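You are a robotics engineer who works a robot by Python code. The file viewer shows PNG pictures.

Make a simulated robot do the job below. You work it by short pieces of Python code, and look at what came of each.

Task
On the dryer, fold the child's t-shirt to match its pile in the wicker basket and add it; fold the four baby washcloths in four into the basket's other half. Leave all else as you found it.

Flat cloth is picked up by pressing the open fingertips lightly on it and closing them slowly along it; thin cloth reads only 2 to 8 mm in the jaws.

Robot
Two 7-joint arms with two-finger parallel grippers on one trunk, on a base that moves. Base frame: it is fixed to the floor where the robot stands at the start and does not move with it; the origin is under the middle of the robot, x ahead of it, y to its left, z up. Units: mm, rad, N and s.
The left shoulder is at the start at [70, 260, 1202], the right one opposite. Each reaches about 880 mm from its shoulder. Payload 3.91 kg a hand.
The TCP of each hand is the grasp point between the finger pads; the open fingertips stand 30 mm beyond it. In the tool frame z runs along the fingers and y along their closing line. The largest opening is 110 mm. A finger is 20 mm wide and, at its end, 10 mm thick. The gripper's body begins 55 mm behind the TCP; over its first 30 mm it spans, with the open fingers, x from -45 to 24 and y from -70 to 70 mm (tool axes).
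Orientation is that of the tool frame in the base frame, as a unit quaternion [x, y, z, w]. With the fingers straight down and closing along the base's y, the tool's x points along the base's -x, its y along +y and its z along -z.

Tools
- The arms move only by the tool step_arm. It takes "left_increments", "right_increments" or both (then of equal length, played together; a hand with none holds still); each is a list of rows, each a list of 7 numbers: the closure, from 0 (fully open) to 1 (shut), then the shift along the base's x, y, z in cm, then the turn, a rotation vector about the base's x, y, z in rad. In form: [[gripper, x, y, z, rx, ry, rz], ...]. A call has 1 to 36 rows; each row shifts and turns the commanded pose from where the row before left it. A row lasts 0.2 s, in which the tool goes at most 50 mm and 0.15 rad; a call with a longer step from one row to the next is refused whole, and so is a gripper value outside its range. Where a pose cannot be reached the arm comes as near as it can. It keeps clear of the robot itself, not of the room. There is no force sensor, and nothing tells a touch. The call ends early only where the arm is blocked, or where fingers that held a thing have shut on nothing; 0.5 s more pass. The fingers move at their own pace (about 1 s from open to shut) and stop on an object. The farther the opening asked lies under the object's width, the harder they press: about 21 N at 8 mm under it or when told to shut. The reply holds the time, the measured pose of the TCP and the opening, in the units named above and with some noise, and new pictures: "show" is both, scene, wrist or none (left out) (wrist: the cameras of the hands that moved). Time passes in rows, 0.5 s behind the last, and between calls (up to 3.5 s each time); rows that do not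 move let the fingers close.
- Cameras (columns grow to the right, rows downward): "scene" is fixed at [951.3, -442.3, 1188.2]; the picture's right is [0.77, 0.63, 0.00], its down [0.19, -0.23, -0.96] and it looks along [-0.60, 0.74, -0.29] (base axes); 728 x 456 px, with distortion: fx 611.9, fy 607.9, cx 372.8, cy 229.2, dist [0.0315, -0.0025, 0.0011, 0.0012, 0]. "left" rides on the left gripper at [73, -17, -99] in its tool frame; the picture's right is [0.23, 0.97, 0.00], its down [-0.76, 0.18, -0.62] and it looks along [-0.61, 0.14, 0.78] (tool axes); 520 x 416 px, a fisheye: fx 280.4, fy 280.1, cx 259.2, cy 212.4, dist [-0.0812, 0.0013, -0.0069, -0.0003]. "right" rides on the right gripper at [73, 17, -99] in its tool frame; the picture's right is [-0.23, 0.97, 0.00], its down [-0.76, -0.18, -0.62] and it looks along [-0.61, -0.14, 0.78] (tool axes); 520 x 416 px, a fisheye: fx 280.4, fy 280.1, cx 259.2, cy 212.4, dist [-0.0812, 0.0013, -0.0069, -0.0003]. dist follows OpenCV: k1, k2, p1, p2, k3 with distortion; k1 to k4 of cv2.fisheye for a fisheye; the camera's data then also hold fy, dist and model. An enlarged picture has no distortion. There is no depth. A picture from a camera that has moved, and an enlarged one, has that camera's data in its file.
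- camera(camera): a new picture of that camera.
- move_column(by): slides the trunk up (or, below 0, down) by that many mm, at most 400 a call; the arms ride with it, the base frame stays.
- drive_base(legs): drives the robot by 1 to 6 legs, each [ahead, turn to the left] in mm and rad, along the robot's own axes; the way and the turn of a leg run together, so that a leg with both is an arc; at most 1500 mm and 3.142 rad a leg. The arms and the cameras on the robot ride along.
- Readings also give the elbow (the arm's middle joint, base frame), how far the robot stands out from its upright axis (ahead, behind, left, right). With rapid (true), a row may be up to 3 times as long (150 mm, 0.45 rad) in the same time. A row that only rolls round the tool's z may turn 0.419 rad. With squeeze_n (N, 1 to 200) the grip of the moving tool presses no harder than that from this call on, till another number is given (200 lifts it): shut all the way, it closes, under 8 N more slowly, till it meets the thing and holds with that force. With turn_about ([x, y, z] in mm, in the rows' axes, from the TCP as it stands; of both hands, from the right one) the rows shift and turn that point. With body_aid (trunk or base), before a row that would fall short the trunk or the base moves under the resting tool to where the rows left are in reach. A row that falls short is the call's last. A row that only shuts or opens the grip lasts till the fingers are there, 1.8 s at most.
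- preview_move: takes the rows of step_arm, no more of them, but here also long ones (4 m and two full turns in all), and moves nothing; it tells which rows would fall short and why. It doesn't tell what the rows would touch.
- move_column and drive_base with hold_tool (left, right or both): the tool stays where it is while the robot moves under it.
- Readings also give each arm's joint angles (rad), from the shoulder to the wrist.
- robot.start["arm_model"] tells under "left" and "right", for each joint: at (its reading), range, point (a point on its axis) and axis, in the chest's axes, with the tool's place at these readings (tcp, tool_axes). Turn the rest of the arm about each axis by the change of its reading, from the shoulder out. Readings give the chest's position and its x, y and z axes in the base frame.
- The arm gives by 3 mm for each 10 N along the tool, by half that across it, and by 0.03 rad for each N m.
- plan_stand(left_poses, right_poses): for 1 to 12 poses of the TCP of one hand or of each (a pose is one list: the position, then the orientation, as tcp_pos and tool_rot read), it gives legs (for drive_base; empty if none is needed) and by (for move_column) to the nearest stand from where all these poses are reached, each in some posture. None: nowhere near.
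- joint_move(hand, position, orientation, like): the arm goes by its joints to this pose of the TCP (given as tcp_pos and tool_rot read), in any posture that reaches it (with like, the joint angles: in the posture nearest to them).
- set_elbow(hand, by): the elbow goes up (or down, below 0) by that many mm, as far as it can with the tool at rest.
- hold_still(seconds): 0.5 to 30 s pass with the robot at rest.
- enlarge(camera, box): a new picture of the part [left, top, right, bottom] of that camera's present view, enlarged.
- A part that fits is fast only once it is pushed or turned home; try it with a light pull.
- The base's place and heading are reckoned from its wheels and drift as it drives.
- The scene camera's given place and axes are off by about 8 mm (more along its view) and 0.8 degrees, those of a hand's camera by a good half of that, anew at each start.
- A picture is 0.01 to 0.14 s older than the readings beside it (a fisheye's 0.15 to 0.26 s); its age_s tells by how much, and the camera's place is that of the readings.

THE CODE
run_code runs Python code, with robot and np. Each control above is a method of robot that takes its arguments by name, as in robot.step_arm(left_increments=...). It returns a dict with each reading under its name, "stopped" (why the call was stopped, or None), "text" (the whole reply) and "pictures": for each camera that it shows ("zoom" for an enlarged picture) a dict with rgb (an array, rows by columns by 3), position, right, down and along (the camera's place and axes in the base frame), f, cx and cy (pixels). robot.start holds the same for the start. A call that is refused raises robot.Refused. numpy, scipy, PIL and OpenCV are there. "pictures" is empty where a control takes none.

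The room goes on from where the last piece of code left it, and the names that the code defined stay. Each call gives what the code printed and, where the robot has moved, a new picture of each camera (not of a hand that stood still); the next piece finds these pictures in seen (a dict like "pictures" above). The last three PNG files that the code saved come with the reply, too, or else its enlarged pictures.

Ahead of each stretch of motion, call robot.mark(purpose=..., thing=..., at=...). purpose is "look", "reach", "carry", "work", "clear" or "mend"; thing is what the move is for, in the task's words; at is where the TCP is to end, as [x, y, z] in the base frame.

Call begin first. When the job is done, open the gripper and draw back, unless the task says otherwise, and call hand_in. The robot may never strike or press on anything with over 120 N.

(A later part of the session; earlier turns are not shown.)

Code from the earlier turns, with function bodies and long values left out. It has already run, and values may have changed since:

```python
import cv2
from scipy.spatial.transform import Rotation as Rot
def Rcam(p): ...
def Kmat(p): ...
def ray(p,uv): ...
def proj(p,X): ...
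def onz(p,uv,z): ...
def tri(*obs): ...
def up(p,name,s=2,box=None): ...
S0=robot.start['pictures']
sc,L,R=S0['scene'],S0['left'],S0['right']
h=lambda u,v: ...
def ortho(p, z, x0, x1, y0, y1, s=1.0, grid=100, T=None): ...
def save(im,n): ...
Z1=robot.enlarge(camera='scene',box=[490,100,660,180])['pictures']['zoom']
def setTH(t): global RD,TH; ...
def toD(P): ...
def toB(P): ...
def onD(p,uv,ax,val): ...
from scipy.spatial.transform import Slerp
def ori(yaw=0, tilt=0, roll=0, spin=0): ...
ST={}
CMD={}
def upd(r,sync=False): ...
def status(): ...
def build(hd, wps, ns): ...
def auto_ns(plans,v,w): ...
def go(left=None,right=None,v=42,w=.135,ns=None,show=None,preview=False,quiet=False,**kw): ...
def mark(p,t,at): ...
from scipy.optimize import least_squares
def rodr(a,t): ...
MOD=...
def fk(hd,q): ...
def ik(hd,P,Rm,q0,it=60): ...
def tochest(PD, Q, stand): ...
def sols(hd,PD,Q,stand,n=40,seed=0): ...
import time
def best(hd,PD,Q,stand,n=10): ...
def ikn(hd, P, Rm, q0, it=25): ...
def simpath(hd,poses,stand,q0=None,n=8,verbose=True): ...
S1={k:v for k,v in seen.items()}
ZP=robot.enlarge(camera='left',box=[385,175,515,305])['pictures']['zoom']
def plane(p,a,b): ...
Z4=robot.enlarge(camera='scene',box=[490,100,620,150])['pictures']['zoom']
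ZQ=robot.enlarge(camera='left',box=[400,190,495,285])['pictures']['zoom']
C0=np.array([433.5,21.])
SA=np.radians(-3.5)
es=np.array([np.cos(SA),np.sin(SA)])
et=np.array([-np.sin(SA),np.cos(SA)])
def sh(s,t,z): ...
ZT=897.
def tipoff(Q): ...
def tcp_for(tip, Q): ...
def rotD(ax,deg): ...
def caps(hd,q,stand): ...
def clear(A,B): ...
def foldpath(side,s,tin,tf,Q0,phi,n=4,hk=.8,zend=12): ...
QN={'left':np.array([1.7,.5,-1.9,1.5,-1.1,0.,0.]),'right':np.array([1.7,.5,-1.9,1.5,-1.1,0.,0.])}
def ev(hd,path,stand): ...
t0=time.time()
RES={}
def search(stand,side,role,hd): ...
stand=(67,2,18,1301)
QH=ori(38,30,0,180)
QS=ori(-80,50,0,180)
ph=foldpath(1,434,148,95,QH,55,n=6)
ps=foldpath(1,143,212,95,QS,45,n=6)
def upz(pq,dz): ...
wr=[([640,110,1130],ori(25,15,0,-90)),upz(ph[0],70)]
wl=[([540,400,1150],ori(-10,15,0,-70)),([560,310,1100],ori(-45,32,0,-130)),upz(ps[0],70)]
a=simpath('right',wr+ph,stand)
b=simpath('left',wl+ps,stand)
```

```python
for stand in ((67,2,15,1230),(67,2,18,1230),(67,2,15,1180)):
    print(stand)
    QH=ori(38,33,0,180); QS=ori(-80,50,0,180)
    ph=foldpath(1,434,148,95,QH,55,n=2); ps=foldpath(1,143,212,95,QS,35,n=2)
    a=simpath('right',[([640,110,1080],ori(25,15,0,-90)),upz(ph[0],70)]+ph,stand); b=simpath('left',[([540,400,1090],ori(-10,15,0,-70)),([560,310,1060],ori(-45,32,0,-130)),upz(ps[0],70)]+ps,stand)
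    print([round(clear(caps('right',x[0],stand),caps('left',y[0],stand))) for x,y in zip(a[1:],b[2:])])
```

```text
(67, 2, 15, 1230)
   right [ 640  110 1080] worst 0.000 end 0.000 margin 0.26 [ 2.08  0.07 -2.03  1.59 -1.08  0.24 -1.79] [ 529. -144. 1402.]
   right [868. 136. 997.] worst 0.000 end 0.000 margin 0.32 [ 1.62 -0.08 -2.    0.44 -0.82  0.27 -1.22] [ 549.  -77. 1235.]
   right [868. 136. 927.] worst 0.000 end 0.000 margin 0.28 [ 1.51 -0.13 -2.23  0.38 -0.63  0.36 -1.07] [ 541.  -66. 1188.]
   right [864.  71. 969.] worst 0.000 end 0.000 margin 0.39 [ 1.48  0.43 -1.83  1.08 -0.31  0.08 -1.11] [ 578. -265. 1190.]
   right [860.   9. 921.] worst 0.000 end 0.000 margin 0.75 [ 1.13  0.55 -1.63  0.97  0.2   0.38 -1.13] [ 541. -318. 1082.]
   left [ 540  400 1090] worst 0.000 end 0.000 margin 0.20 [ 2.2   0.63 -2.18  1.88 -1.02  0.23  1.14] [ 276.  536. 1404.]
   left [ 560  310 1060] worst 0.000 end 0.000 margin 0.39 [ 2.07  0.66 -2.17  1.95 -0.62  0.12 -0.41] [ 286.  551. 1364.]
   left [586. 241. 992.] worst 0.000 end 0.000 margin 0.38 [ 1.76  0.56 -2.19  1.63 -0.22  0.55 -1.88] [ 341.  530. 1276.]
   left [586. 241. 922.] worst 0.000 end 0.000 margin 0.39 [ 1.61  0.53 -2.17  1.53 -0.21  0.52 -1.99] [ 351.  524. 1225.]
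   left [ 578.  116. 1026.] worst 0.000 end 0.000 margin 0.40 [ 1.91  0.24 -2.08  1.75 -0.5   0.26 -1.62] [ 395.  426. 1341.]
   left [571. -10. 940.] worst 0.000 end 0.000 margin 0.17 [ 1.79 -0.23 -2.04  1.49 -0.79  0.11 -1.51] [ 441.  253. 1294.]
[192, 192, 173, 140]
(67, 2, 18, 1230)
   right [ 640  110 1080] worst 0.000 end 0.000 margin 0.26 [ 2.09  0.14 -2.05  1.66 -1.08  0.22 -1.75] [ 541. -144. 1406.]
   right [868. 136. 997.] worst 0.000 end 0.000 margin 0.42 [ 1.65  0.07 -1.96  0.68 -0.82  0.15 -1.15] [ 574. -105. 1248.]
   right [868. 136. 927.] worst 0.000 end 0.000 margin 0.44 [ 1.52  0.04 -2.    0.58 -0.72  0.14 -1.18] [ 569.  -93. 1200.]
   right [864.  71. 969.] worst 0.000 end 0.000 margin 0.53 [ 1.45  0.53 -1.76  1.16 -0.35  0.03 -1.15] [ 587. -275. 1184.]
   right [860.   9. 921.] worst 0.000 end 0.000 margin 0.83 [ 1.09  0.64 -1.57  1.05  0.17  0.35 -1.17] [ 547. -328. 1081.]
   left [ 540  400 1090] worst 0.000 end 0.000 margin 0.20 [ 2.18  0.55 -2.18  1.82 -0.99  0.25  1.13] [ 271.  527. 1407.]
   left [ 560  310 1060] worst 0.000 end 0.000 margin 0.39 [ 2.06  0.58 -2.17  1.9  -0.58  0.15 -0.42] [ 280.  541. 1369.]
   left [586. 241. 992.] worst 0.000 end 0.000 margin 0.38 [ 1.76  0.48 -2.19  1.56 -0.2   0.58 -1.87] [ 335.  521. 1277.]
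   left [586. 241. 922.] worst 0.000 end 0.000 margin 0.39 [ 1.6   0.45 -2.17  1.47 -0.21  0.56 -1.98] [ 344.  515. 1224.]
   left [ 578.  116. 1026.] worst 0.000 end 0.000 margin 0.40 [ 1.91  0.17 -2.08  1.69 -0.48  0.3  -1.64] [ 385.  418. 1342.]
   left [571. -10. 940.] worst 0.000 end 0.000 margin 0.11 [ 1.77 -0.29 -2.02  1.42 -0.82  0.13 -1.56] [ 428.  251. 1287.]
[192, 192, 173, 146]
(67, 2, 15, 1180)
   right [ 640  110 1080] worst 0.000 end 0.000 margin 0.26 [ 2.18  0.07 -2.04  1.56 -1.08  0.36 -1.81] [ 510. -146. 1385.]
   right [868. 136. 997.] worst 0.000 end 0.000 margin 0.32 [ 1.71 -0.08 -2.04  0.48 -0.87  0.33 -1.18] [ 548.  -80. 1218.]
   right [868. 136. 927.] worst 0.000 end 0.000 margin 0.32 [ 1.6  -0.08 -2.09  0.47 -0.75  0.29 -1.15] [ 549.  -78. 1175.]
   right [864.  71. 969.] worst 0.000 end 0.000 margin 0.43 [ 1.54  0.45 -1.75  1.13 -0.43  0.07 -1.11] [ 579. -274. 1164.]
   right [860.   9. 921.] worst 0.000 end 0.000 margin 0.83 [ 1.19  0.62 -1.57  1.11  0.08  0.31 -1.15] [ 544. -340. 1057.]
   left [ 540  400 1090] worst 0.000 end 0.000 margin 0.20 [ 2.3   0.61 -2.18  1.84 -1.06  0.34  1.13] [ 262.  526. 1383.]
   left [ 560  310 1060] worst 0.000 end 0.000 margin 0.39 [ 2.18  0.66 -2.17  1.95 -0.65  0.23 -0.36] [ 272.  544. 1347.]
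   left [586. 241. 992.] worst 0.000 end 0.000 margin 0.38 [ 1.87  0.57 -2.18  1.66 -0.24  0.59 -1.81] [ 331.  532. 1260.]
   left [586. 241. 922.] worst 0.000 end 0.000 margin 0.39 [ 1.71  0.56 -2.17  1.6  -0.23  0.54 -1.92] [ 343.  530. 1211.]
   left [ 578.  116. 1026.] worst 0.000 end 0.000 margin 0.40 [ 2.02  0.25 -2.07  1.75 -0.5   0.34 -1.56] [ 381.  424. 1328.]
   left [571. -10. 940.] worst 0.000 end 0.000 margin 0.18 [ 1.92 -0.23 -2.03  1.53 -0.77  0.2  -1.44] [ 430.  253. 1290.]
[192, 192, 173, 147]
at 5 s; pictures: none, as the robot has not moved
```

```python
QH=ori(38,33,0,180); QS=ori(-80,50,0,180)
ph=foldpath(1,434,148,95,QH,55,n=2); ps=foldpath(1,143,212,95,QS,35,n=2)
mark('reach',"child's t-shirt",ph[0][0])
r=robot.drive_base(legs=[[0,float(np.radians(15))]]); upd(r,True)
r=robot.move_column(by=-70); upd(r,True); status()
WL=[([520,420,1105],ori(-10,15,0,-68),.2),([560,320,1060],ori(-45,32,0,-125),.4),upz(ps[0],60)+(.6,)]
WR=[([580,90,1120],ori(22,10,0,-60),.2),([740,120,1060],ori(30,22,0,-120),.4),upz(ph[0],60)+(.6,)]
r=go(left=WL,right=WR,preview=True,w=.146)
```

```text
left D [ 495.71  466.8  1115.2 ] err [0. 0. 0.] rot err 0.000 w 110.0 elb [ 269.  547. 1386.] q [2.11, 0.65, -1.99, 1.64, -1.47, 0.42, 2.5]
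right D [ 448.69   66.01 1160.  ] err [0. 0. 0.] rot err 0.000 w 110.0 elb [ 525. -167. 1431.] q [2.12, 0.17, -1.52, 2.06, -1.42, 0.54, -2.76]
base D [64.52  1.57] head 16.4 chest z 1231.4 t 8.0 stopped None
34 rows; every row is in reach
at 8 s; pictures: scene, right, left
```

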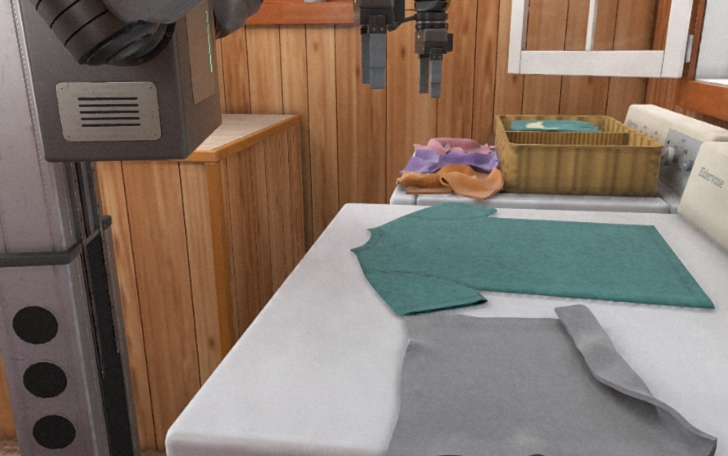

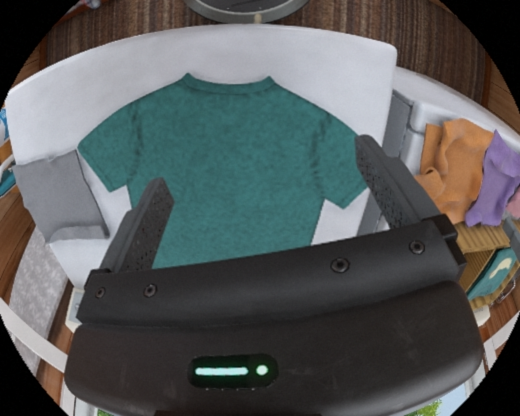

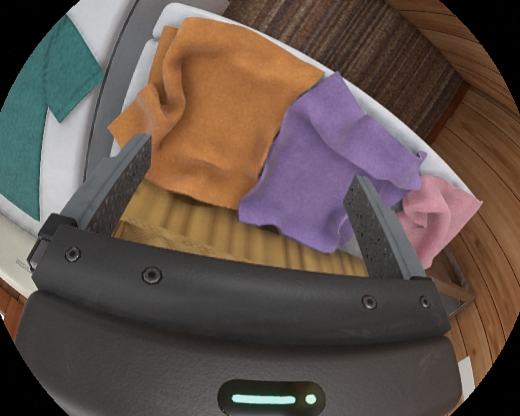

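```python
S2=dict(seen)
ZW1=robot.enlarge(camera='left',box=[95,0,345,220])['pictures']['zoom']
ZW2=robot.enlarge(camera='left',box=[230,60,490,280])['pictures']['zoom']
ZS2=robot.enlarge(camera='right',box=[60,50,400,270])['pictures']['zoom']
save(ortho(S2['left'],905,380,720,250,1000,1.5,T=toB),'a.png')
save(ortho(S2['right'],897,340,850,-550,400,1.2,T=toB),'b.png')
r=go(left=WL,right=WR,w=.146)
```

```text
left D [586.16 241.87 982.2 ] err [ 0.09  0.42 -0.21] rot err 0.003 w 42.9 elb [ 339.  524. 1271.] q [1.74, 0.51, -2.19, 1.58, -0.2, 0.56, -1.89]
right D [868.37 135.98 985.5 ] err [ 0.24 -0.32 -1.02] rot err 0.004 w 42.9 elb [ 562.  -90. 1228.] q [1.58, -0.0, -1.83, 0.51, -0.89, 0.11, -1.32]
base D [64.52  1.57] head 16.4 chest z 1231.3 t 15.7 stopped None
at 16 s; pictures: scene, right, left, a.png, b.png
```

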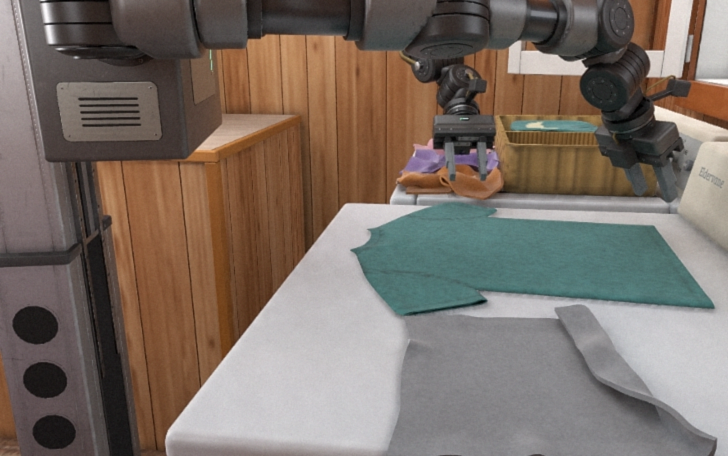

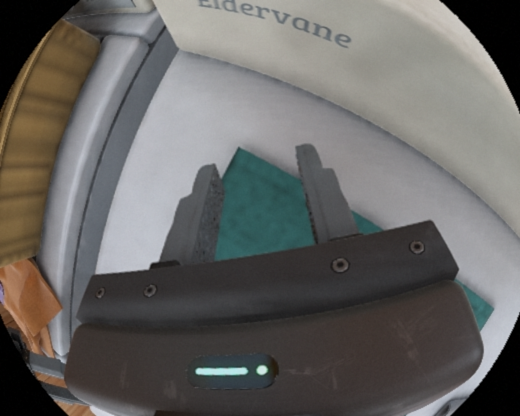

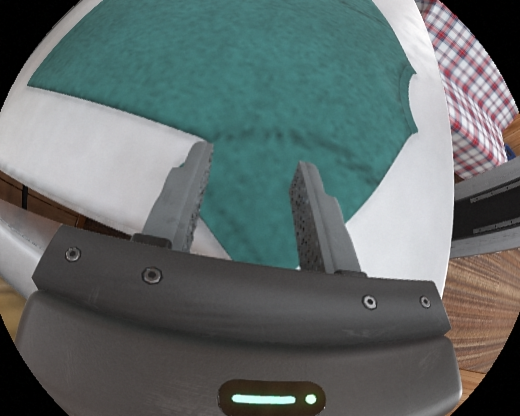

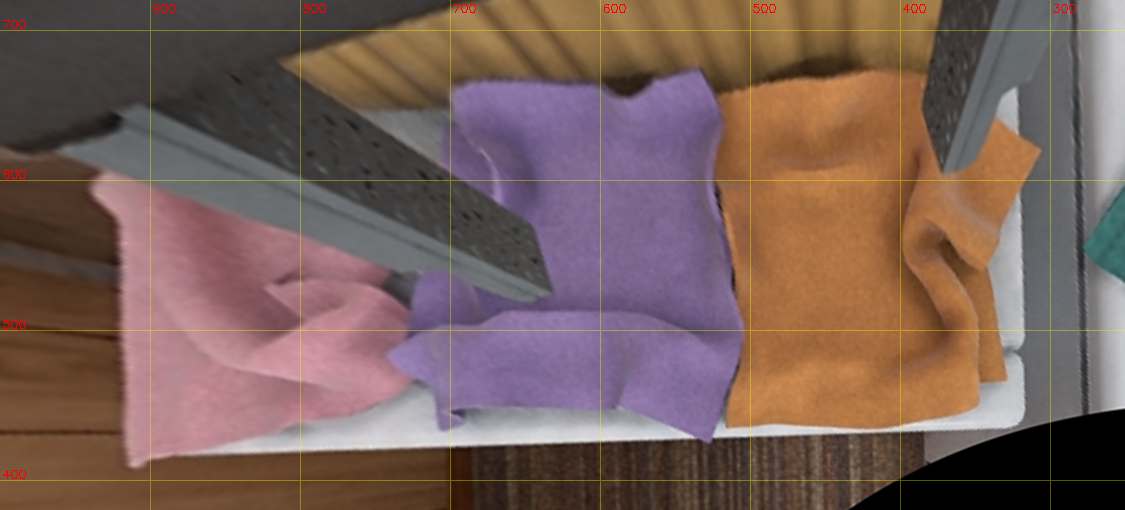

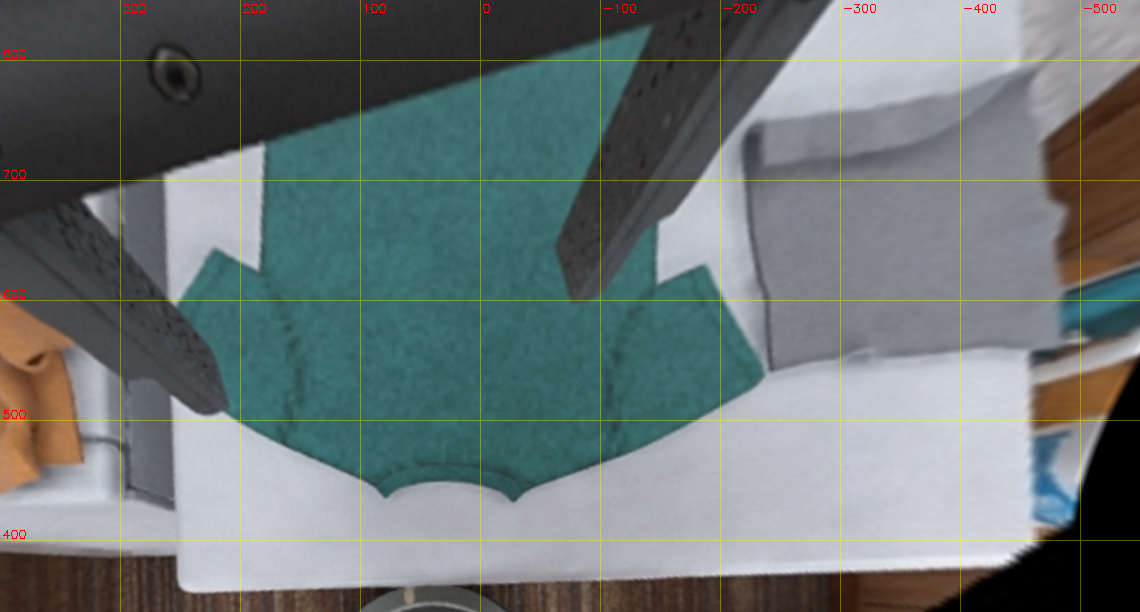

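```python
S3=dict(seen)
X,e=tri((S3['right'],(238.5,147)),(S3['left'],(27,85))); print('hem L',toD(X),e)
print('collar',[ (toD(X),e) for X,e in (tri((S3['left'],(417,133)),(S2['right'],(269,76))),tri((S3['left'],(416,73)),(S2['right'],(187,73))))])
def mosaic(ps,z,box,s=1.5,marks=(),grid=50):
    ims=[]
    for p in ps:
        im=ortho(p,z,*box,s,grid=grid,T=toB)
        for m in marks: cv2.circle(im,(int(round((box[3]-m[1])*s)),int(round((box[1]-m[0])*s))),3,(255,0,255),-1)
        ims.append(im)
    return np.hstack(ims)
def tips(PD,Q,w=43):
    y=toD(Q.apply([0,1,0])); c=PD+tipoff(Q); return [c+y*(w/2+5),c-y*(w/2+5)]
mk=tips(*ph[0])+tips(*ps[0])
save(mosaic([S3['right'],S3['left']],899,(400,980,-200,320),1.3,mk),'a.png')
print(toD(onz(S3['right'],[(238.5,147),(494,307)],899)), toD(onz(S3['left'],[(27,85),(417,133),(416,73)],899)))
```

```text
hem L [889.02 176.75 906.2 ] [0.8, 0.8]
collar [(array([436.6,  78. , 899.5]), [1.6, 1.6]), (array([434.5 , -28.81, 901.6 ]), [3.0, 3.0])]
[[ 888.77  177.61  899.  ]
 [ 879.68 -146.16  899.  ]] [[900.29 173.84 899.  ]
 [437.29  76.33 899.  ]
 [433.93 -35.74 899.  ]]
at 16 s; pictures: a.png
```

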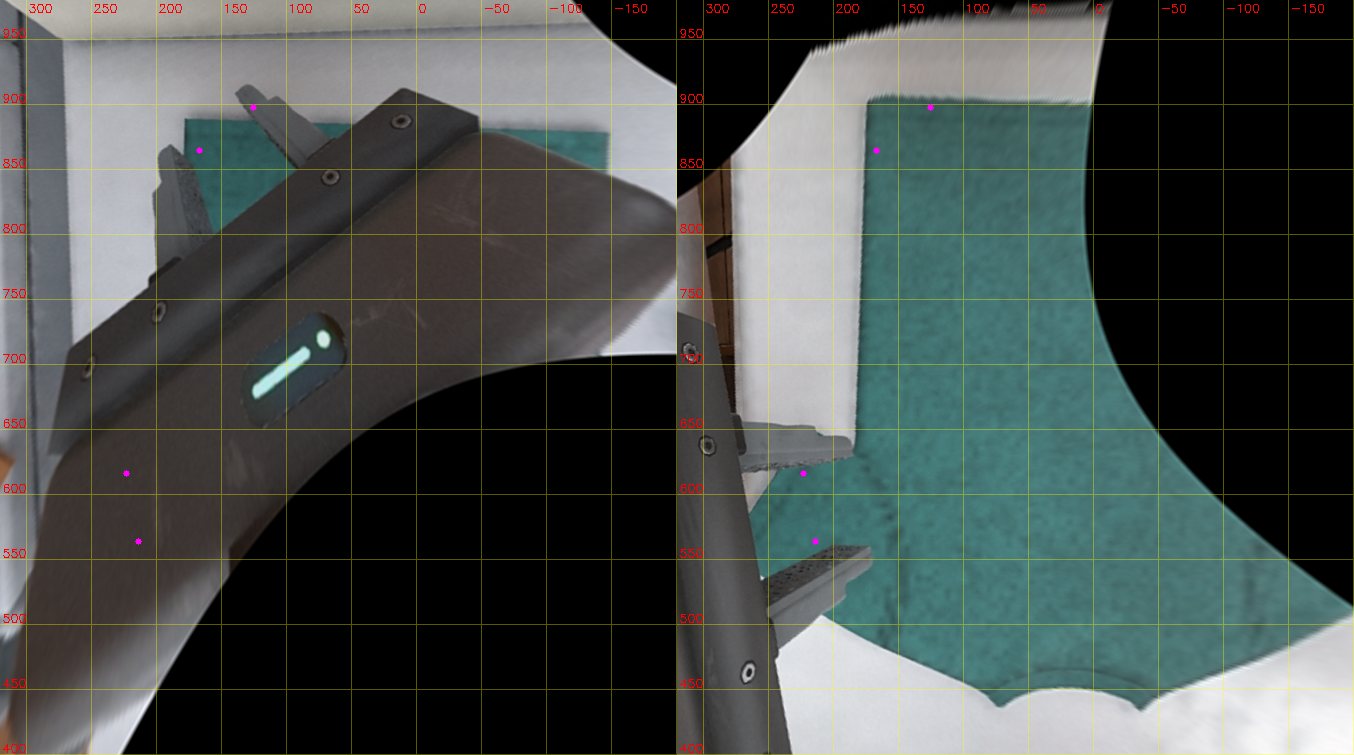

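```python
def drawtips(p,hd,w,s=4,box=(120,110,400,280)):
    P=np.array(ST[hd+'_tcp_pos']); Q=Rot.from_quat(ST[hd+'_tool_rot'])
    im=cv2.resize(p['rgb'][box[1]:box[3],box[0]:box[2]],None,fx=s,fy=s,interpolation=cv2.INTER_CUBIC)
    for sg in(1,-1):
        pts=[[x,sg*(w/2+y),30] for x,y in((10,0),(10,10),(-10,10),(-10,0))]+[[10,sg*w/2,30],[10,sg*w/2,-20],[-10,sg*w/2,-20],[-10,sg*w/2,30]]
        uv=(proj(p,P+Q.apply(pts))-box[:2]+.5)*s
        cv2.polylines(im,[uv.astype(np.int32)],False,(255,255,0),1)
    return im
save(drawtips(S3['left'],'left',42.9),'a.png'); save(drawtips(S3['right'],'right',42.9),'b.png')
Zs=robot.enlarge(camera='scene',box=[420,40,728,240])['pictures']['zoom']
im=Zs['rgb'].copy()
for hd in('left','right'):
    P=np.array(ST[hd+'_tcp_pos']); Q=Rot.from_quat(ST[hd+'_tool_rot']); w=42.9
    for sg in(1,-1):
        uv=proj(Zs,P+Q.apply([[x,sg*(w/2+y),30] for x,y in((10,0),(10,10),(-10,10),(-10,0))])); cv2.polylines(im,[uv.round().astype(np.int32)],True,(255,255,0),1)
save(cv2.resize(im,None,fx=1.6,fy=1.6,interpolation=cv2.INTER_CUBIC),'c.png')
```

```text
at 16 s; pictures: a.png, b.png, c.png
```

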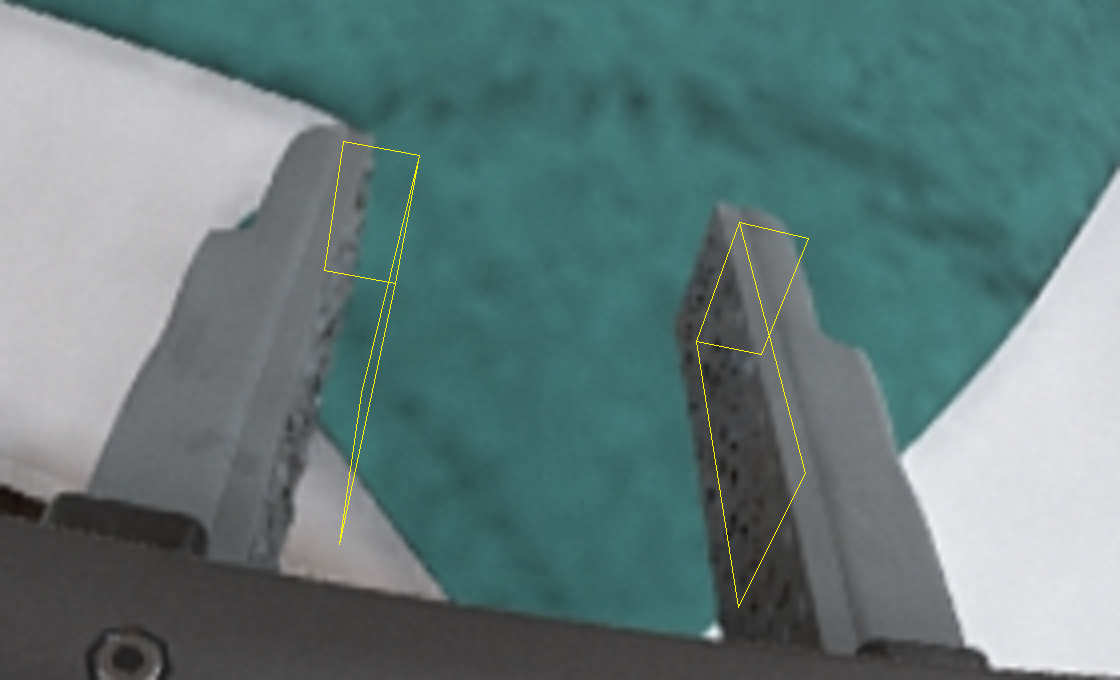

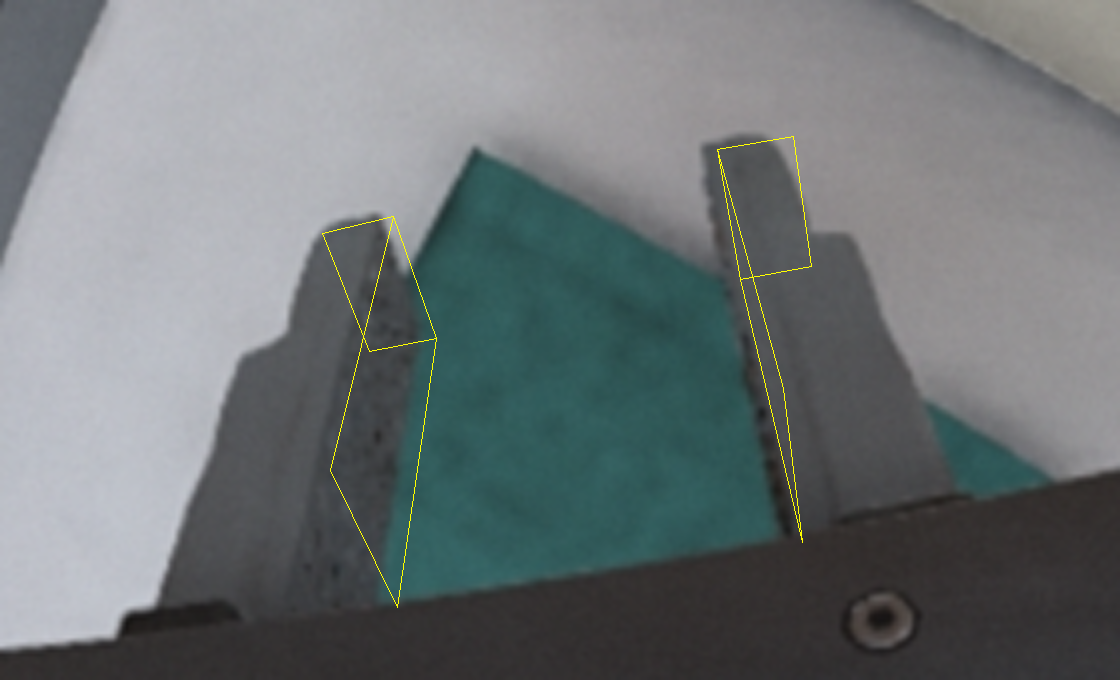

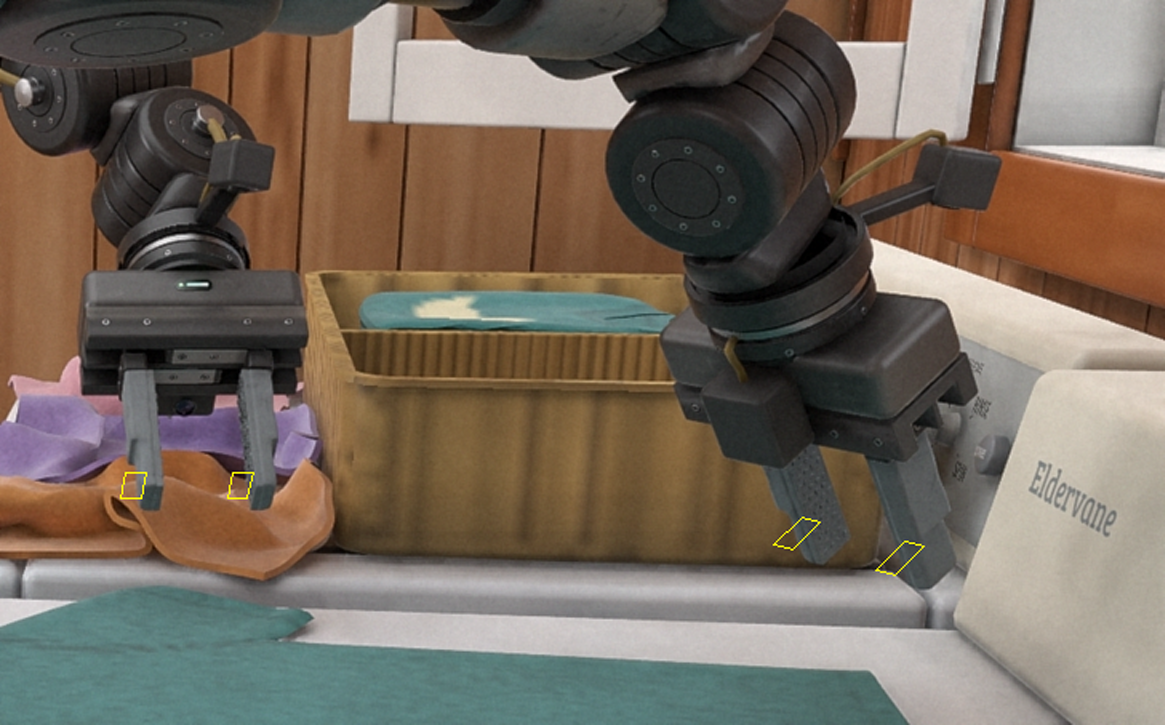

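```python
def tealness(rgb):
    f=rgb.astype(np.float32); return ((f[...,1]+f[...,2])/2-f[...,0])/(f.sum(-1)/3+10)
FE={ # name:(u,v, outward direction in D, convex)
'c1':(432,-32,(-1,0),1),'c2':(436,76,(-1,0),1),'so1':(535,-238,(-.3,-1),1),'si1':(627,-190,(1,-.3),1),'ap1':(611,-150,(.7,.7),-1),
'so2':(556,272,(-.2,1),1),'si2':(643,218,(1,.2),1),'ap2':(630,178,(.7,-.7),-1),'h1':(882,-165,(.7,-.7),1),'h2':(895,170,(.7,.7),1)}
VIS=[('scene',0,sc,['c1','c2','so1','si1','si2','ap2','h1','h2']),('left',0,S0['left'],['so1','si1','ap1','si2','ap2']),('right',0,S0['right'],['c1','c2','so1']),
('left',1,S1['left'],['so2','si2','ap2','h1','h2']),('right',1,S1['right'],['c1','c2','so1','si1','ap1','so2','si2']),
('left',2,S2['left'],['so2','si2','ap2','h2']),('right',2,S2['right'],['c1','c2','so1','si1','ap1','si2','ap2']),
('left',2,S3['left'],['c1','c2','h2']),('right',2,S3['right'],['h1','h2'])]
OBS=[]; tiles=[]
for cam,st,p,names in VIS:
    T=cv2.resize(cv2.GaussianBlur(tealness(p['rgb']),(0,0),.6),None,fx=4,fy=4,interpolation=cv2.INTER_CUBIC); M=T>.2
    for n in names:
        u,v,d,cv=FE[n]; uv=proj(p,toB([u,v,900]))[0]
        ys,xs=np.nonzero((M if cv>0 else ~M)); q=np.stack([(xs+.5)/4-.5,(ys+.5)/4-.5],1); q=q[np.linalg.norm(q-uv,axis=1)<(26 if cam!='scene' else 12)]
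        W=toD(onz(p,q,900))[:,:2]; dd=np.array(d,float)*(1 if cv>0 else 1)
        if cv<0: dd=np.array([-.75,.65]) if n=='ap1' else np.array([-.75,-.65])
        k=np.argmax(W@dd); OBS.append((cam,st,p,n,q[k]))
        t=cv2.getRectSubPix(p['rgb'],(21,21),tuple(map(float,q[k]))); t=cv2.resize(t,(126,126),interpolation=cv2.INTER_CUBIC); cv2.circle(t,(63,63),2,(255,0,255),-1); cv2.putText(t,'%d %s %s'%(len(OBS)-1,cam[0],n),(2,12),0,.45,(255,255,0),1); tiles.append(t)
while len(tiles)%9: tiles.append(tiles[0]*0)
save(np.vstack([np.hstack(tiles[i:i+9]) for i in range(0,len(tiles),9)]),'a.png')
```

```text
at 16 s; pictures: a.png
```

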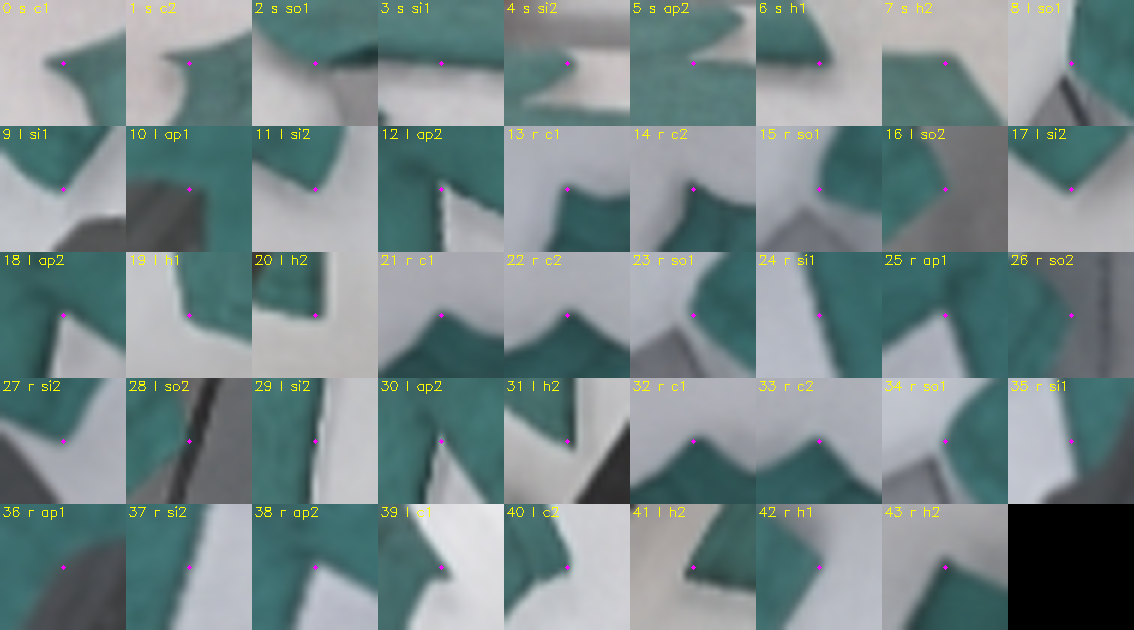

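```python
bad={3,10,24,29,35,36,37,28}
adj={0:(-3,0),1:(-4,-1.3),2:(-2,0),4:(2.2,0),5:(-1,0),6:(2.3,.3),7:(1.5,-1.5),8:(0,1.5),9:(0,.8),11:(.3,.6),12:(0,-1.2),13:(-.3,-.6),14:(-.3,-1.6),17:(0,.8),18:(0,-.8),19:(-.3,.5),20:(1.6,.6),21:(0,-.8),22:(.2,-1),23:(-.8,0),25:(.5,-1),27:(0,.7),30:(0,-1.3),31:(1.4,1.5),32:(.6,-1),33:(0,-1),34:(-.8,0),38:(0,-.6),39:(1.8,1.8),40:(.3,.5),41:(-1.6,2),42:(.7,-.6),43:(0,-1.6),16:(.5,0),15:(-.5,.5)}
O2=[(c,s,p,n,q+np.array(adj.get(i,(0,0)))) for i,(c,s,p,n,q) in enumerate(OBS) if i not in bad]
O2+= [('scene',0,sc,'si1',np.array(h(974,601)))]
names=list(FE)
def corr(p,x):
    # x: shift (camera axes) and rotation
    q=dict(p); Rm=Rcam(p); q['position']=np.array(p['position'])+x[:3]@Rm; Rn=Rot.from_rotvec(x[3:6]).as_matrix().T@Rm
    q['right'],q['down'],q['along']=Rn; return q
def se2(x,P):
    P=np.array(P,float); c,s=np.cos(x[2]),np.sin(x[2]); return np.stack([c*P[...,0]-s*P[...,1]+x[0],s*P[...,0]+c*P[...,1]+x[1],P[...,2]],-1)
TP={hd:(np.array(ST[hd+'_tcp_pos']),Rot.from_quat(ST[hd+'_tool_rot'])) for hd in('left','right')}
b4=lambda u,v:np.array([u/4-.5+120,v/4-.5+110])
FT=[('left',S3['left'],TP['left'],[10,-21.45,30],b4(374,136)),('left',S3['left'],TP['left'],[10,21.45,30],b4(720,203)),('left',S3['left'],TP['left'],[-10,21.45,30],b4(676,322)),
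('right',S3['right'],TP['right'],[10,21.45,30],b4(701,143)),('right',S3['right'],TP['right'],[10,-21.45,30],b4(381,213))]
T0={hd:(np.array(robot.start[hd+'_tcp_pos']),Rot.from_quat(robot.start[hd+'_tool_rot'])) for hd in('left','right')}
FT+=[('left',S0['left'],T0['left'],[10,-55,30],np.array(h(303,270))),('left',S0['left'],T0['left'],[10,55,30],np.array(h(711,349))),('left',S0['left'],T0['left'],[-10,55,30],np.array(h(686,404))),
('right',S0['right'],T0['right'],[10,55,30],np.array(h(710,273))),('right',S0['right'],T0['right'],[10,-55,30],np.array(h(324,354)))]
b16=lambda u,v:np.array([u/1.6-.2,v/1.6-.2])
SF=[(TP['left'],[-10,-26,30],b16(151,508)),(TP['left'],[-10,26,30],b16(261,508)),(TP['right'],[-10,-26,30],b16(820,562)),(TP['right'],[-10,26,30],b16(923,587))]
def res(x,show=False):
    C={'left':x[:6],'right':x[6:12],'scene':x[12:18]}; Bs={0:x[18:21],1:x[21:24],2:np.zeros(3)}; zt=x[24]; F=x[25:].reshape(-1,3); r=[]
    for c,s,p,n,q in O2:
        e=proj(corr(p,C[c]),toB(se2(Bs[2 if c=='scene' else s],F[names.index(n)])))[0]-q; r+=list(e)
        if show and np.linalg.norm(e)>1.5: print(c,s,n,e)
    for c,p,(P,Q),t,q in FT:
        e=proj(corr(p,C[c]),P+Q.apply(t))[0]-q; r+=list(e)
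        if show: print('tip',c,e)
    for (P,Q),t,q in SF:
        e=(proj(corr(Zs,C['scene']),P+Q.apply(t))[0]-q)/2.4; r+=list(e)
        if show: print('scene tip',e)
    r+=list(x[:12]/np.tile([3,3,3,.006,.006,.006],2))+list(x[12:18]/[15,15,15,.012,.03,.012])+list(x[18:24]/np.tile([6,6,.025],2))+list((F[:,2]-zt)/1.5)
    return np.array(r)
x0=np.r_[np.zeros(24),900,np.array([[*FE[n][:2],900] for n in names]).ravel()]
sol=least_squares(res,x0,loss='soft_l1',x_scale='jac'); x=sol.x; res(x,True)
np.set_printoptions(precision=3); print(x[:6],x[6:12],x[12:18],x[18:21],x[21:24],x[24]); np.set_printoptions(precision=1)
F=dict(zip(names,x[25:].reshape(-1,3))); print(F)
CAL={'left':x[:6].copy(),'right':x[6:12].copy(),'scene':x[12:18].copy()}
```

```text
left 0 so1 [-0.48 -1.69]
tip left [3.81 0.72]
tip left [0.34 0.46]
tip left [0.65 1.9 ]
tip right [ 0.37 -1.68]
tip right [ 1.52 -2.33]
tip left [-0.57 -1.67]
tip left [-1.05 -1.39]
tip left [-1.68 -0.31]
tip right [-2.11  1.09]
tip right [-1.12  1.59]
scene tip [27.89 -0.  ]
scene tip [-28.56  -0.01]
scene tip [-0.15 -0.25]
scene tip [-0.22 -0.18]
[ 3.187  1.218  5.016  0.    -0.001  0.006] [ 1.276  1.488 -3.663 -0.007 -0.     0.006] [28.779  0.949 16.163  0.006 -0.033 -0.006] [ 1.592 -2.219 -0.021] [ 1.721 -1.159 -0.005] 900.9743418220424
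{'c1': array([432.5, -26.2, 899.9]), 'c2': array([436.8,  80.4, 900.2]), 'so1': array([ 536.5, -236.9,  900.7]), 'si1': array([ 628.7, -183.7,  901.7]), 'ap1': array([ 614. , -145.8,  901. ]), 'so2': array([557.1, 282.2, 900.7]), 'si2': array([644.7, 222.6, 903.2]), 'ap2': array([627.1, 187. , 900.6]), 'h1': array([ 875.1, -155.4,  900.7]), 'h2': array([888. , 175.1, 901.8])}
at 16 s; pictures: none, as the robot has not moved
```

```python
SF[0]=(TP['left'],[-10,26,30],b16(151,508)); SF[1]=(TP['left'],[-10,-26,30],b16(261,508))
sol=least_squares(res,x,loss='soft_l1',x_scale='jac'); x=sol.x
np.set_printoptions(precision=3); print(x[:6],x[6:12],x[12:18],x[18:21],x[21:24],x[24]); np.set_printoptions(precision=1)
F=dict(zip(names,x[25:].reshape(-1,3))); print(F)
CAL={'left':x[:6].copy(),'right':x[6:12].copy(),'scene':x[12:18].copy()}
def cc(p,cam): return corr(p,CAL[cam])
ZPc=cc(ZP,'left'); ZQc=cc(ZQ,'left'); Z4c=cc(Z4,'scene'); Z1c=cc(Z1,'scene')
for nm,a,b in(('tail',(243,294),(228,211)),('rim corner',(520,188),(33,172)),('far front corner',(374,211),(122,208))):
    X,e=tri((ZQc,a),(Z4c,b)); print(nm,toD(X),e)
for z in (965,975,985):
    print(z,toD(onz(ZQc,[(133,162),(376,212),(165,390),(250,175)],z)).round().tolist(), toD(onz(Z4c,[(116,240),(611,237),(645,264)],z)).round().tolist())
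```

```text
[ 3.184  1.23   5.005  0.    -0.001  0.006] [ 1.277  1.517 -3.692 -0.007 -0.     0.005] [29.218  0.954 15.956  0.006 -0.033 -0.006] [ 1.592 -2.018 -0.021] [ 1.724 -1.059 -0.005] 900.9647341710336
{'c1': array([432.5, -26.3, 899.9]), 'c2': array([436.8,  80.3, 900.2]), 'so1': array([ 536.6, -236.9,  900.7]), 'si1': array([ 628.8, -183.7,  901.7]), 'ap1': array([ 614. , -145.8,  901. ]), 'so2': array([557. , 282.1, 900.7]), 'si2': array([644.6, 222.6, 903.2]), 'ap2': array([627. , 187. , 900.6]), 'h1': array([ 875.1, -155.4,  900.7]), 'h2': array([887.9, 175.1, 901.8])}
tail [ 735.9  757.1 1007.8] [17.1, 17.1]
rim corner [ 643.4  853.2 1004.9] [6.3, 6.3]
far front corner [683.2 811.2 993.4] [5.3, 5.3]
965 [[707.0, 684.0, 965.0], [705.0, 867.0, 965.0], [910.0, 882.0, 965.0], [698.0, 762.0, 965.0]] [[680.0, 899.0, 965.0], [918.0, 949.0, 965.0], [918.0, 849.0, 965.0]]
975 [[701.0, 672.0, 975.0], [699.0, 850.0, 975.0], [899.0, 864.0, 975.0], [693.0, 748.0, 975.0]] [[677.0, 819.0, 975.0], [905.0, 866.0, 975.0], [904.0, 771.0, 975.0]]
985 [[696.0, 661.0, 985.0], [694.0, 832.0, 985.0], [887.0, 847.0, 985.0], [688.0, 734.0, 985.0]] [[674.0, 739.0, 985.0], [891.0, 784.0, 985.0], [891.0, 693.0, 985.0]]
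at 16 s; pictures: none, as the robot has not moved
```

```python
C0=np.array([434.6,27.]); SA=np.radians(-2.2); es=np.array([np.cos(SA),np.sin(SA)]); et=np.array([-np.sin(SA),np.cos(SA)])
pH=tcp_for(sh(427,144,ZT),QH); pS=tcp_for(sh(143,207,ZT),QS)
mark('reach',"child's t-shirt",pH)
r=go(left=[(pS+[0,0,12],QS,.6),(pS+[0,0,1],QS,.6)],right=[(pH+[0,0,12],QH,.6),(pH+[0,0,1],QH,.6)],ns=[3,3])
```

```text
left D [582.2 245.7 928.4] err [-0.2 -0.2  5. ] rot err 0.011 w 42.9 elb [ 342.  524. 1226.] q [1.61, 0.51, -2.16, 1.51, -0.21, 0.55, -1.99]
right D [859.7 148.6 932.1] err [0.5 0.1 4.6] rot err 0.009 w 42.9 elb [ 552.  -70. 1190.] q [1.49, -0.06, -1.87, 0.41, -0.8, 0.11, -1.33]
base D [64.5  1.6] head 16.4 chest z 1230.8 t 17.3 stopped None
at 17 s; pictures: scene, right, left
```

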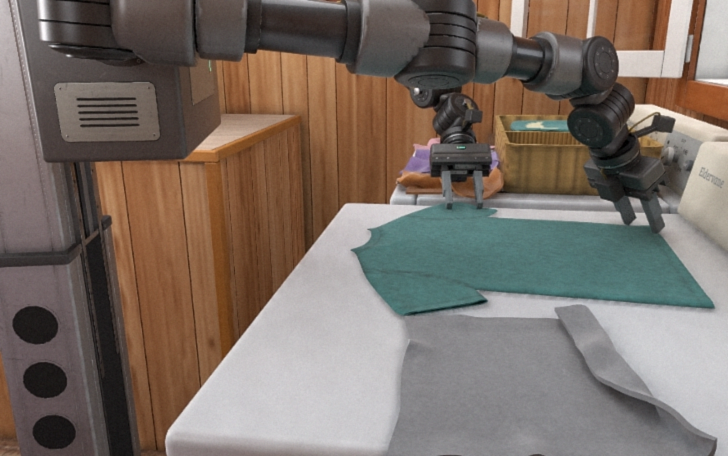

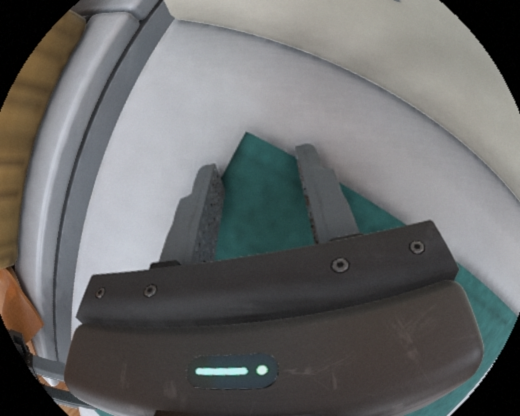

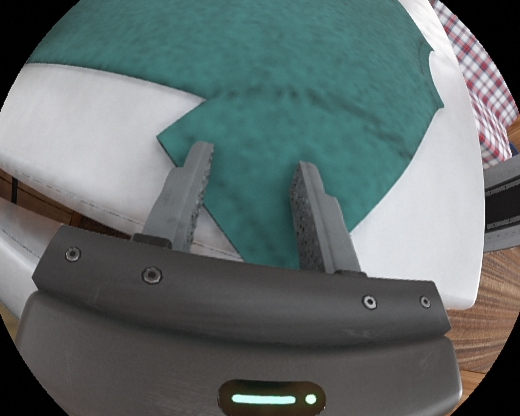

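```python
ZT=901.
pH=tcp_for(sh(427,144,ZT),QH); pS=tcp_for(sh(143,207,ZT),QS)
mark('work',"child's t-shirt",pH)
r=go(left=[(pS,QS,.6),(pS,QS,1),(pS,QS,1)],right=[(pH,QH,.6),(pH,QH,1),(pH,QH,1)],ns=[1,8,2])
```

```text
left D [582.4 245.8 928.6] err [ 0.1 -0.1  2.2] rot err 0.009 w 3.5 elb [ 342.  524. 1227.] q [1.61, 0.51, -2.16, 1.51, -0.22, 0.55, -1.99]
right D [859.7 148.2 932.4] err [ 0.4 -0.4  1.9] rot err 0.006 w 3.1 elb [ 554.  -73. 1191.] q [1.49, -0.05, -1.86, 0.43, -0.8, 0.11, -1.33]
base D [64.5  1.6] head 16.4 chest z 1230.5 t 21.2 stopped None
at 21 s; pictures: scene, right, left
```

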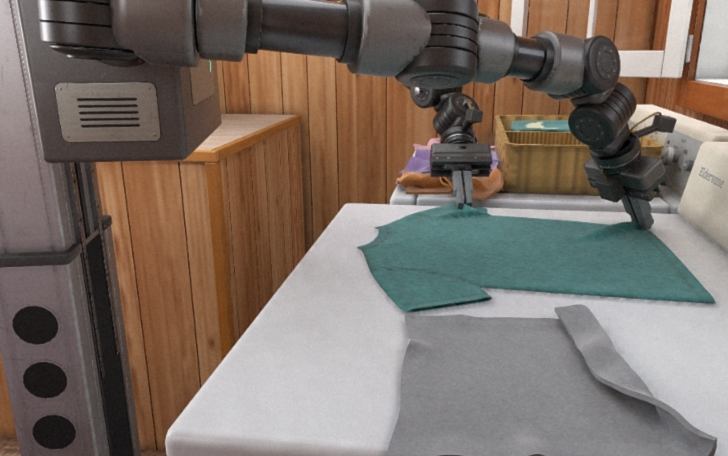

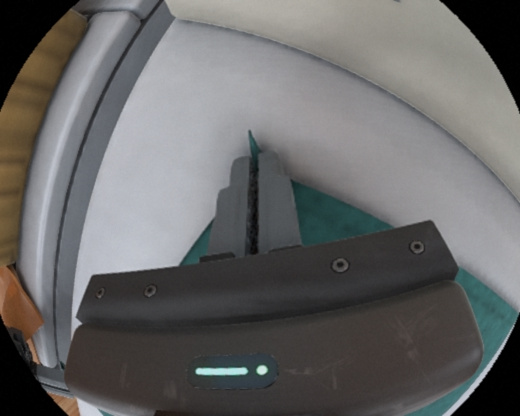

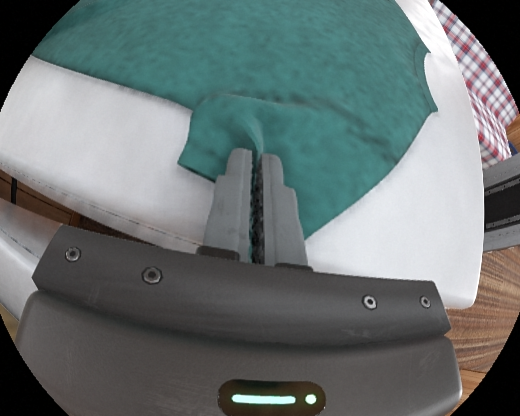

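```python
def scene_top(z=901,box=(350,960,-480,300),s=1.3,marks=(),zoom=[330,190,728,400]):
    p=cc(robot.enlarge(camera='scene',box=zoom)['pictures']['zoom'],'scene')
    return p,mosaic([p],z,box,s,marks)
p,im=scene_top(marks=list(F.values()))
save(im,'a.png')
save(mosaic([cc(seen['left'],'left'),cc(seen['right'],'right')],901,(400,980,-200,320),1.3,list(F.values())),'b.png')
```

```text
at 21 s; pictures: a.png, b.png
```

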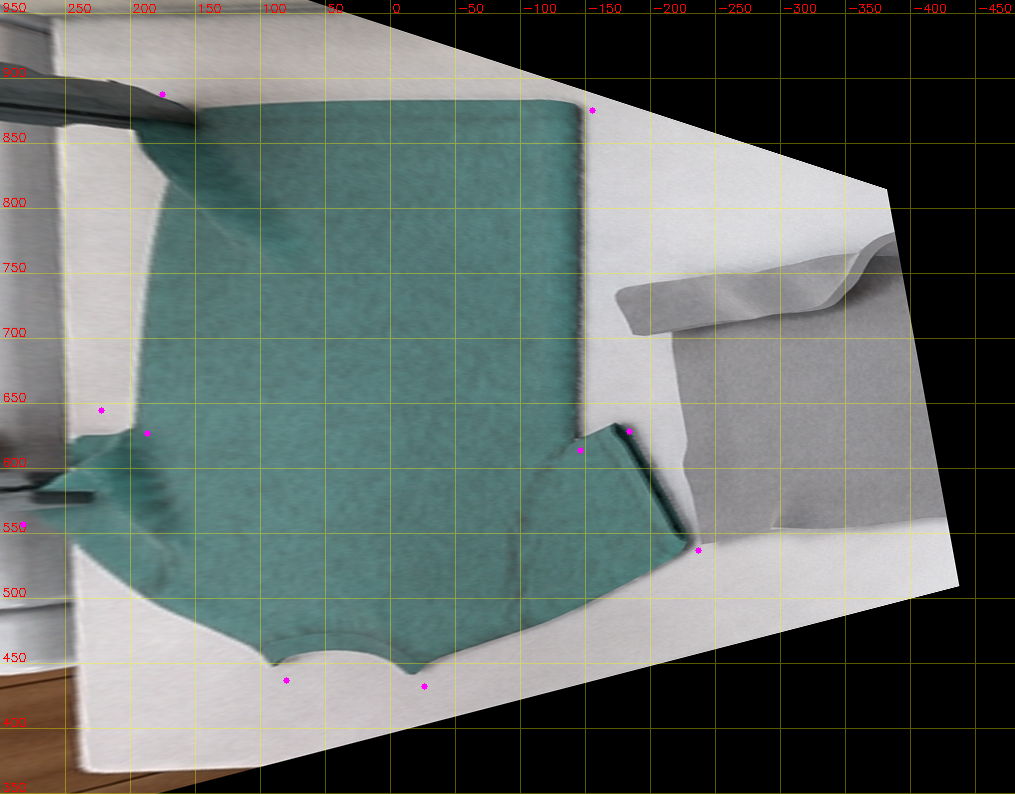

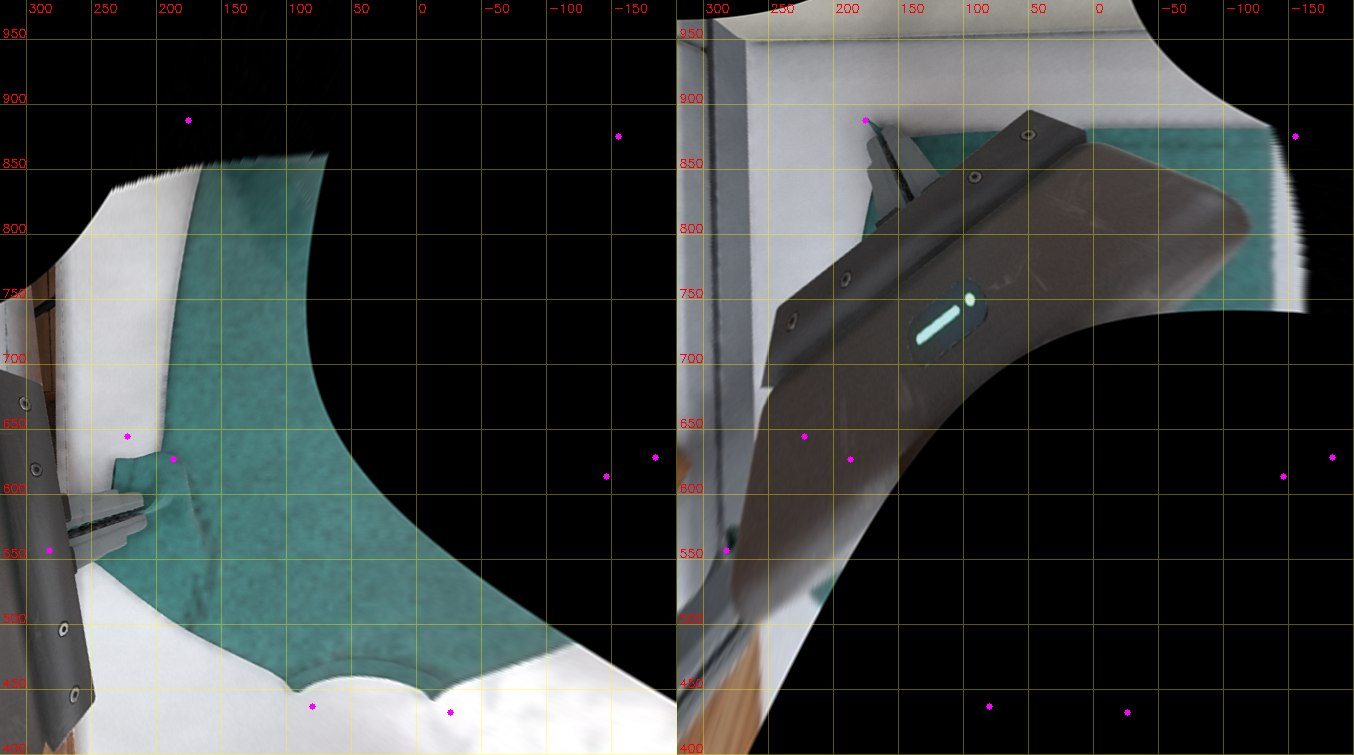

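```python
BODY=np.array([[x,y,z] for x in(-45,24) for y in(-70,70) for z in(-55,-110)]+[[73+a,b,-99+c] for a in(-22,22) for b in(-38,38) for c in(-22,22)],float)
def bodypts(PD,Q): return PD+toD(Q.apply(BODY))
def lowest(PD,Q): return bodypts(PD,Q)[:,2].min()
def tip_now(hd):
    P,Q,_=CMD[hd]; PD=toD(P); return PD-(tcp_for([0,0,0],Q))
def st_of(P): d=np.array(P[:2])-C0; return d@es,d@et
C0=np.array([444.5,38.]); SA=np.radians(-2.2)
def arc(tip0,tip1,H,Q0,Q1,n,ease=True):
    out=[]; sl=Slerp([0,1],Rot.concatenate([Q0,Q1])); tip0=np.array(tip0,float); tip1=np.array(tip1,float)
    for k in range(1,n+1):
        f=k/n; a=np.pi*f; c=(1-np.cos(a))/2
        tp=tip0+(tip1-tip0)*c; tp[2]=tip0[2]+(tip1[2]-tip0[2])*f+H*np.sin(a); Q=sl(f)
        out.append((tcp_for(tp,Q),Q))
    return out
tH,tS=tip_now('right'),tip_now('left'); print(st_of(tH),st_of(tS))
def mirror(tp,tf,dz):
    s,t=st_of(tp); return sh(s,2*tf-t,ZT+dz)
for phi in (25,30,35,40):
    Q1=rotD(np.r_[es,0],phi)*QH; A=arc(tH,mirror(tH,94,20),36,QH,Q1,14); print(phi,[round(lowest(*a)-897) for a in A[-4:]])
QH1=rotD(np.r_[es,0],32)*QH; QS1=rotD(np.r_[es,0],40)*QS
AH=arc(tH,mirror(tH,94,18),36,QH,QH1,14); AS=arc(tS,mirror(tS,94,14),85,QS,QS1,14)
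print(min(lowest(*a) for a in AH),min(lowest(*a) for a in AS))
r=go(left=AS,right=AH,ns=[1]*14,preview=True)
```

```text
(np.float64(417.5295630274983), np.float64(132.62806860951684)) (np.float64(133.52956302749806), np.float64(195.62806860951696))
25 [56, 47, 37, 27]
30 [48, 38, 27, 17]
35 [40, 29, 18, 7]
40 [32, 21, 9, -3]
907.5844006033527 950.7686123619429
14 rows; every row is in reach
at 21 s; pictures: scene
```

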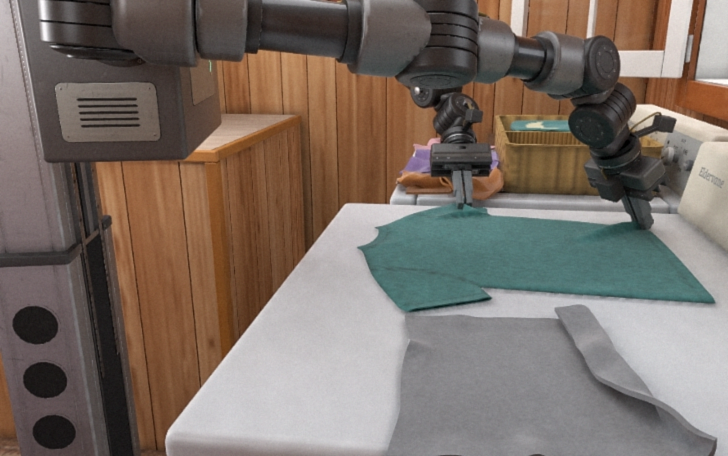

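```python
mark('work',"child's t-shirt",AS[-1][0])
r=go(left=AS[:11],right=AH[:11],ns=[1]*11)
p,im=scene_top(); save(p['rgb'],'a.png'); save(im,'b.png')
```

```text
left D [574.4  48.6 995.5] err [-0.4 -0.6 -0.3] rot err 0.007 w 3.5 elb [ 417.  312. 1352.] q [1.94, -0.09, -2.1, 1.62, -0.65, 0.21, -1.5]
right D [856.4  67.5 961.2] err [ 0.3 -0.4 -0.5] rot err 0.005 w 2.7 elb [ 580. -275. 1166.] q [1.38, 0.49, -1.59, 1.13, -0.49, -0.02, -1.27]
base D [64.5  1.6] head 16.4 chest z 1231.9 t 23.9 stopped None
at 24 s; pictures: scene, right, left, a.png, b.png
```

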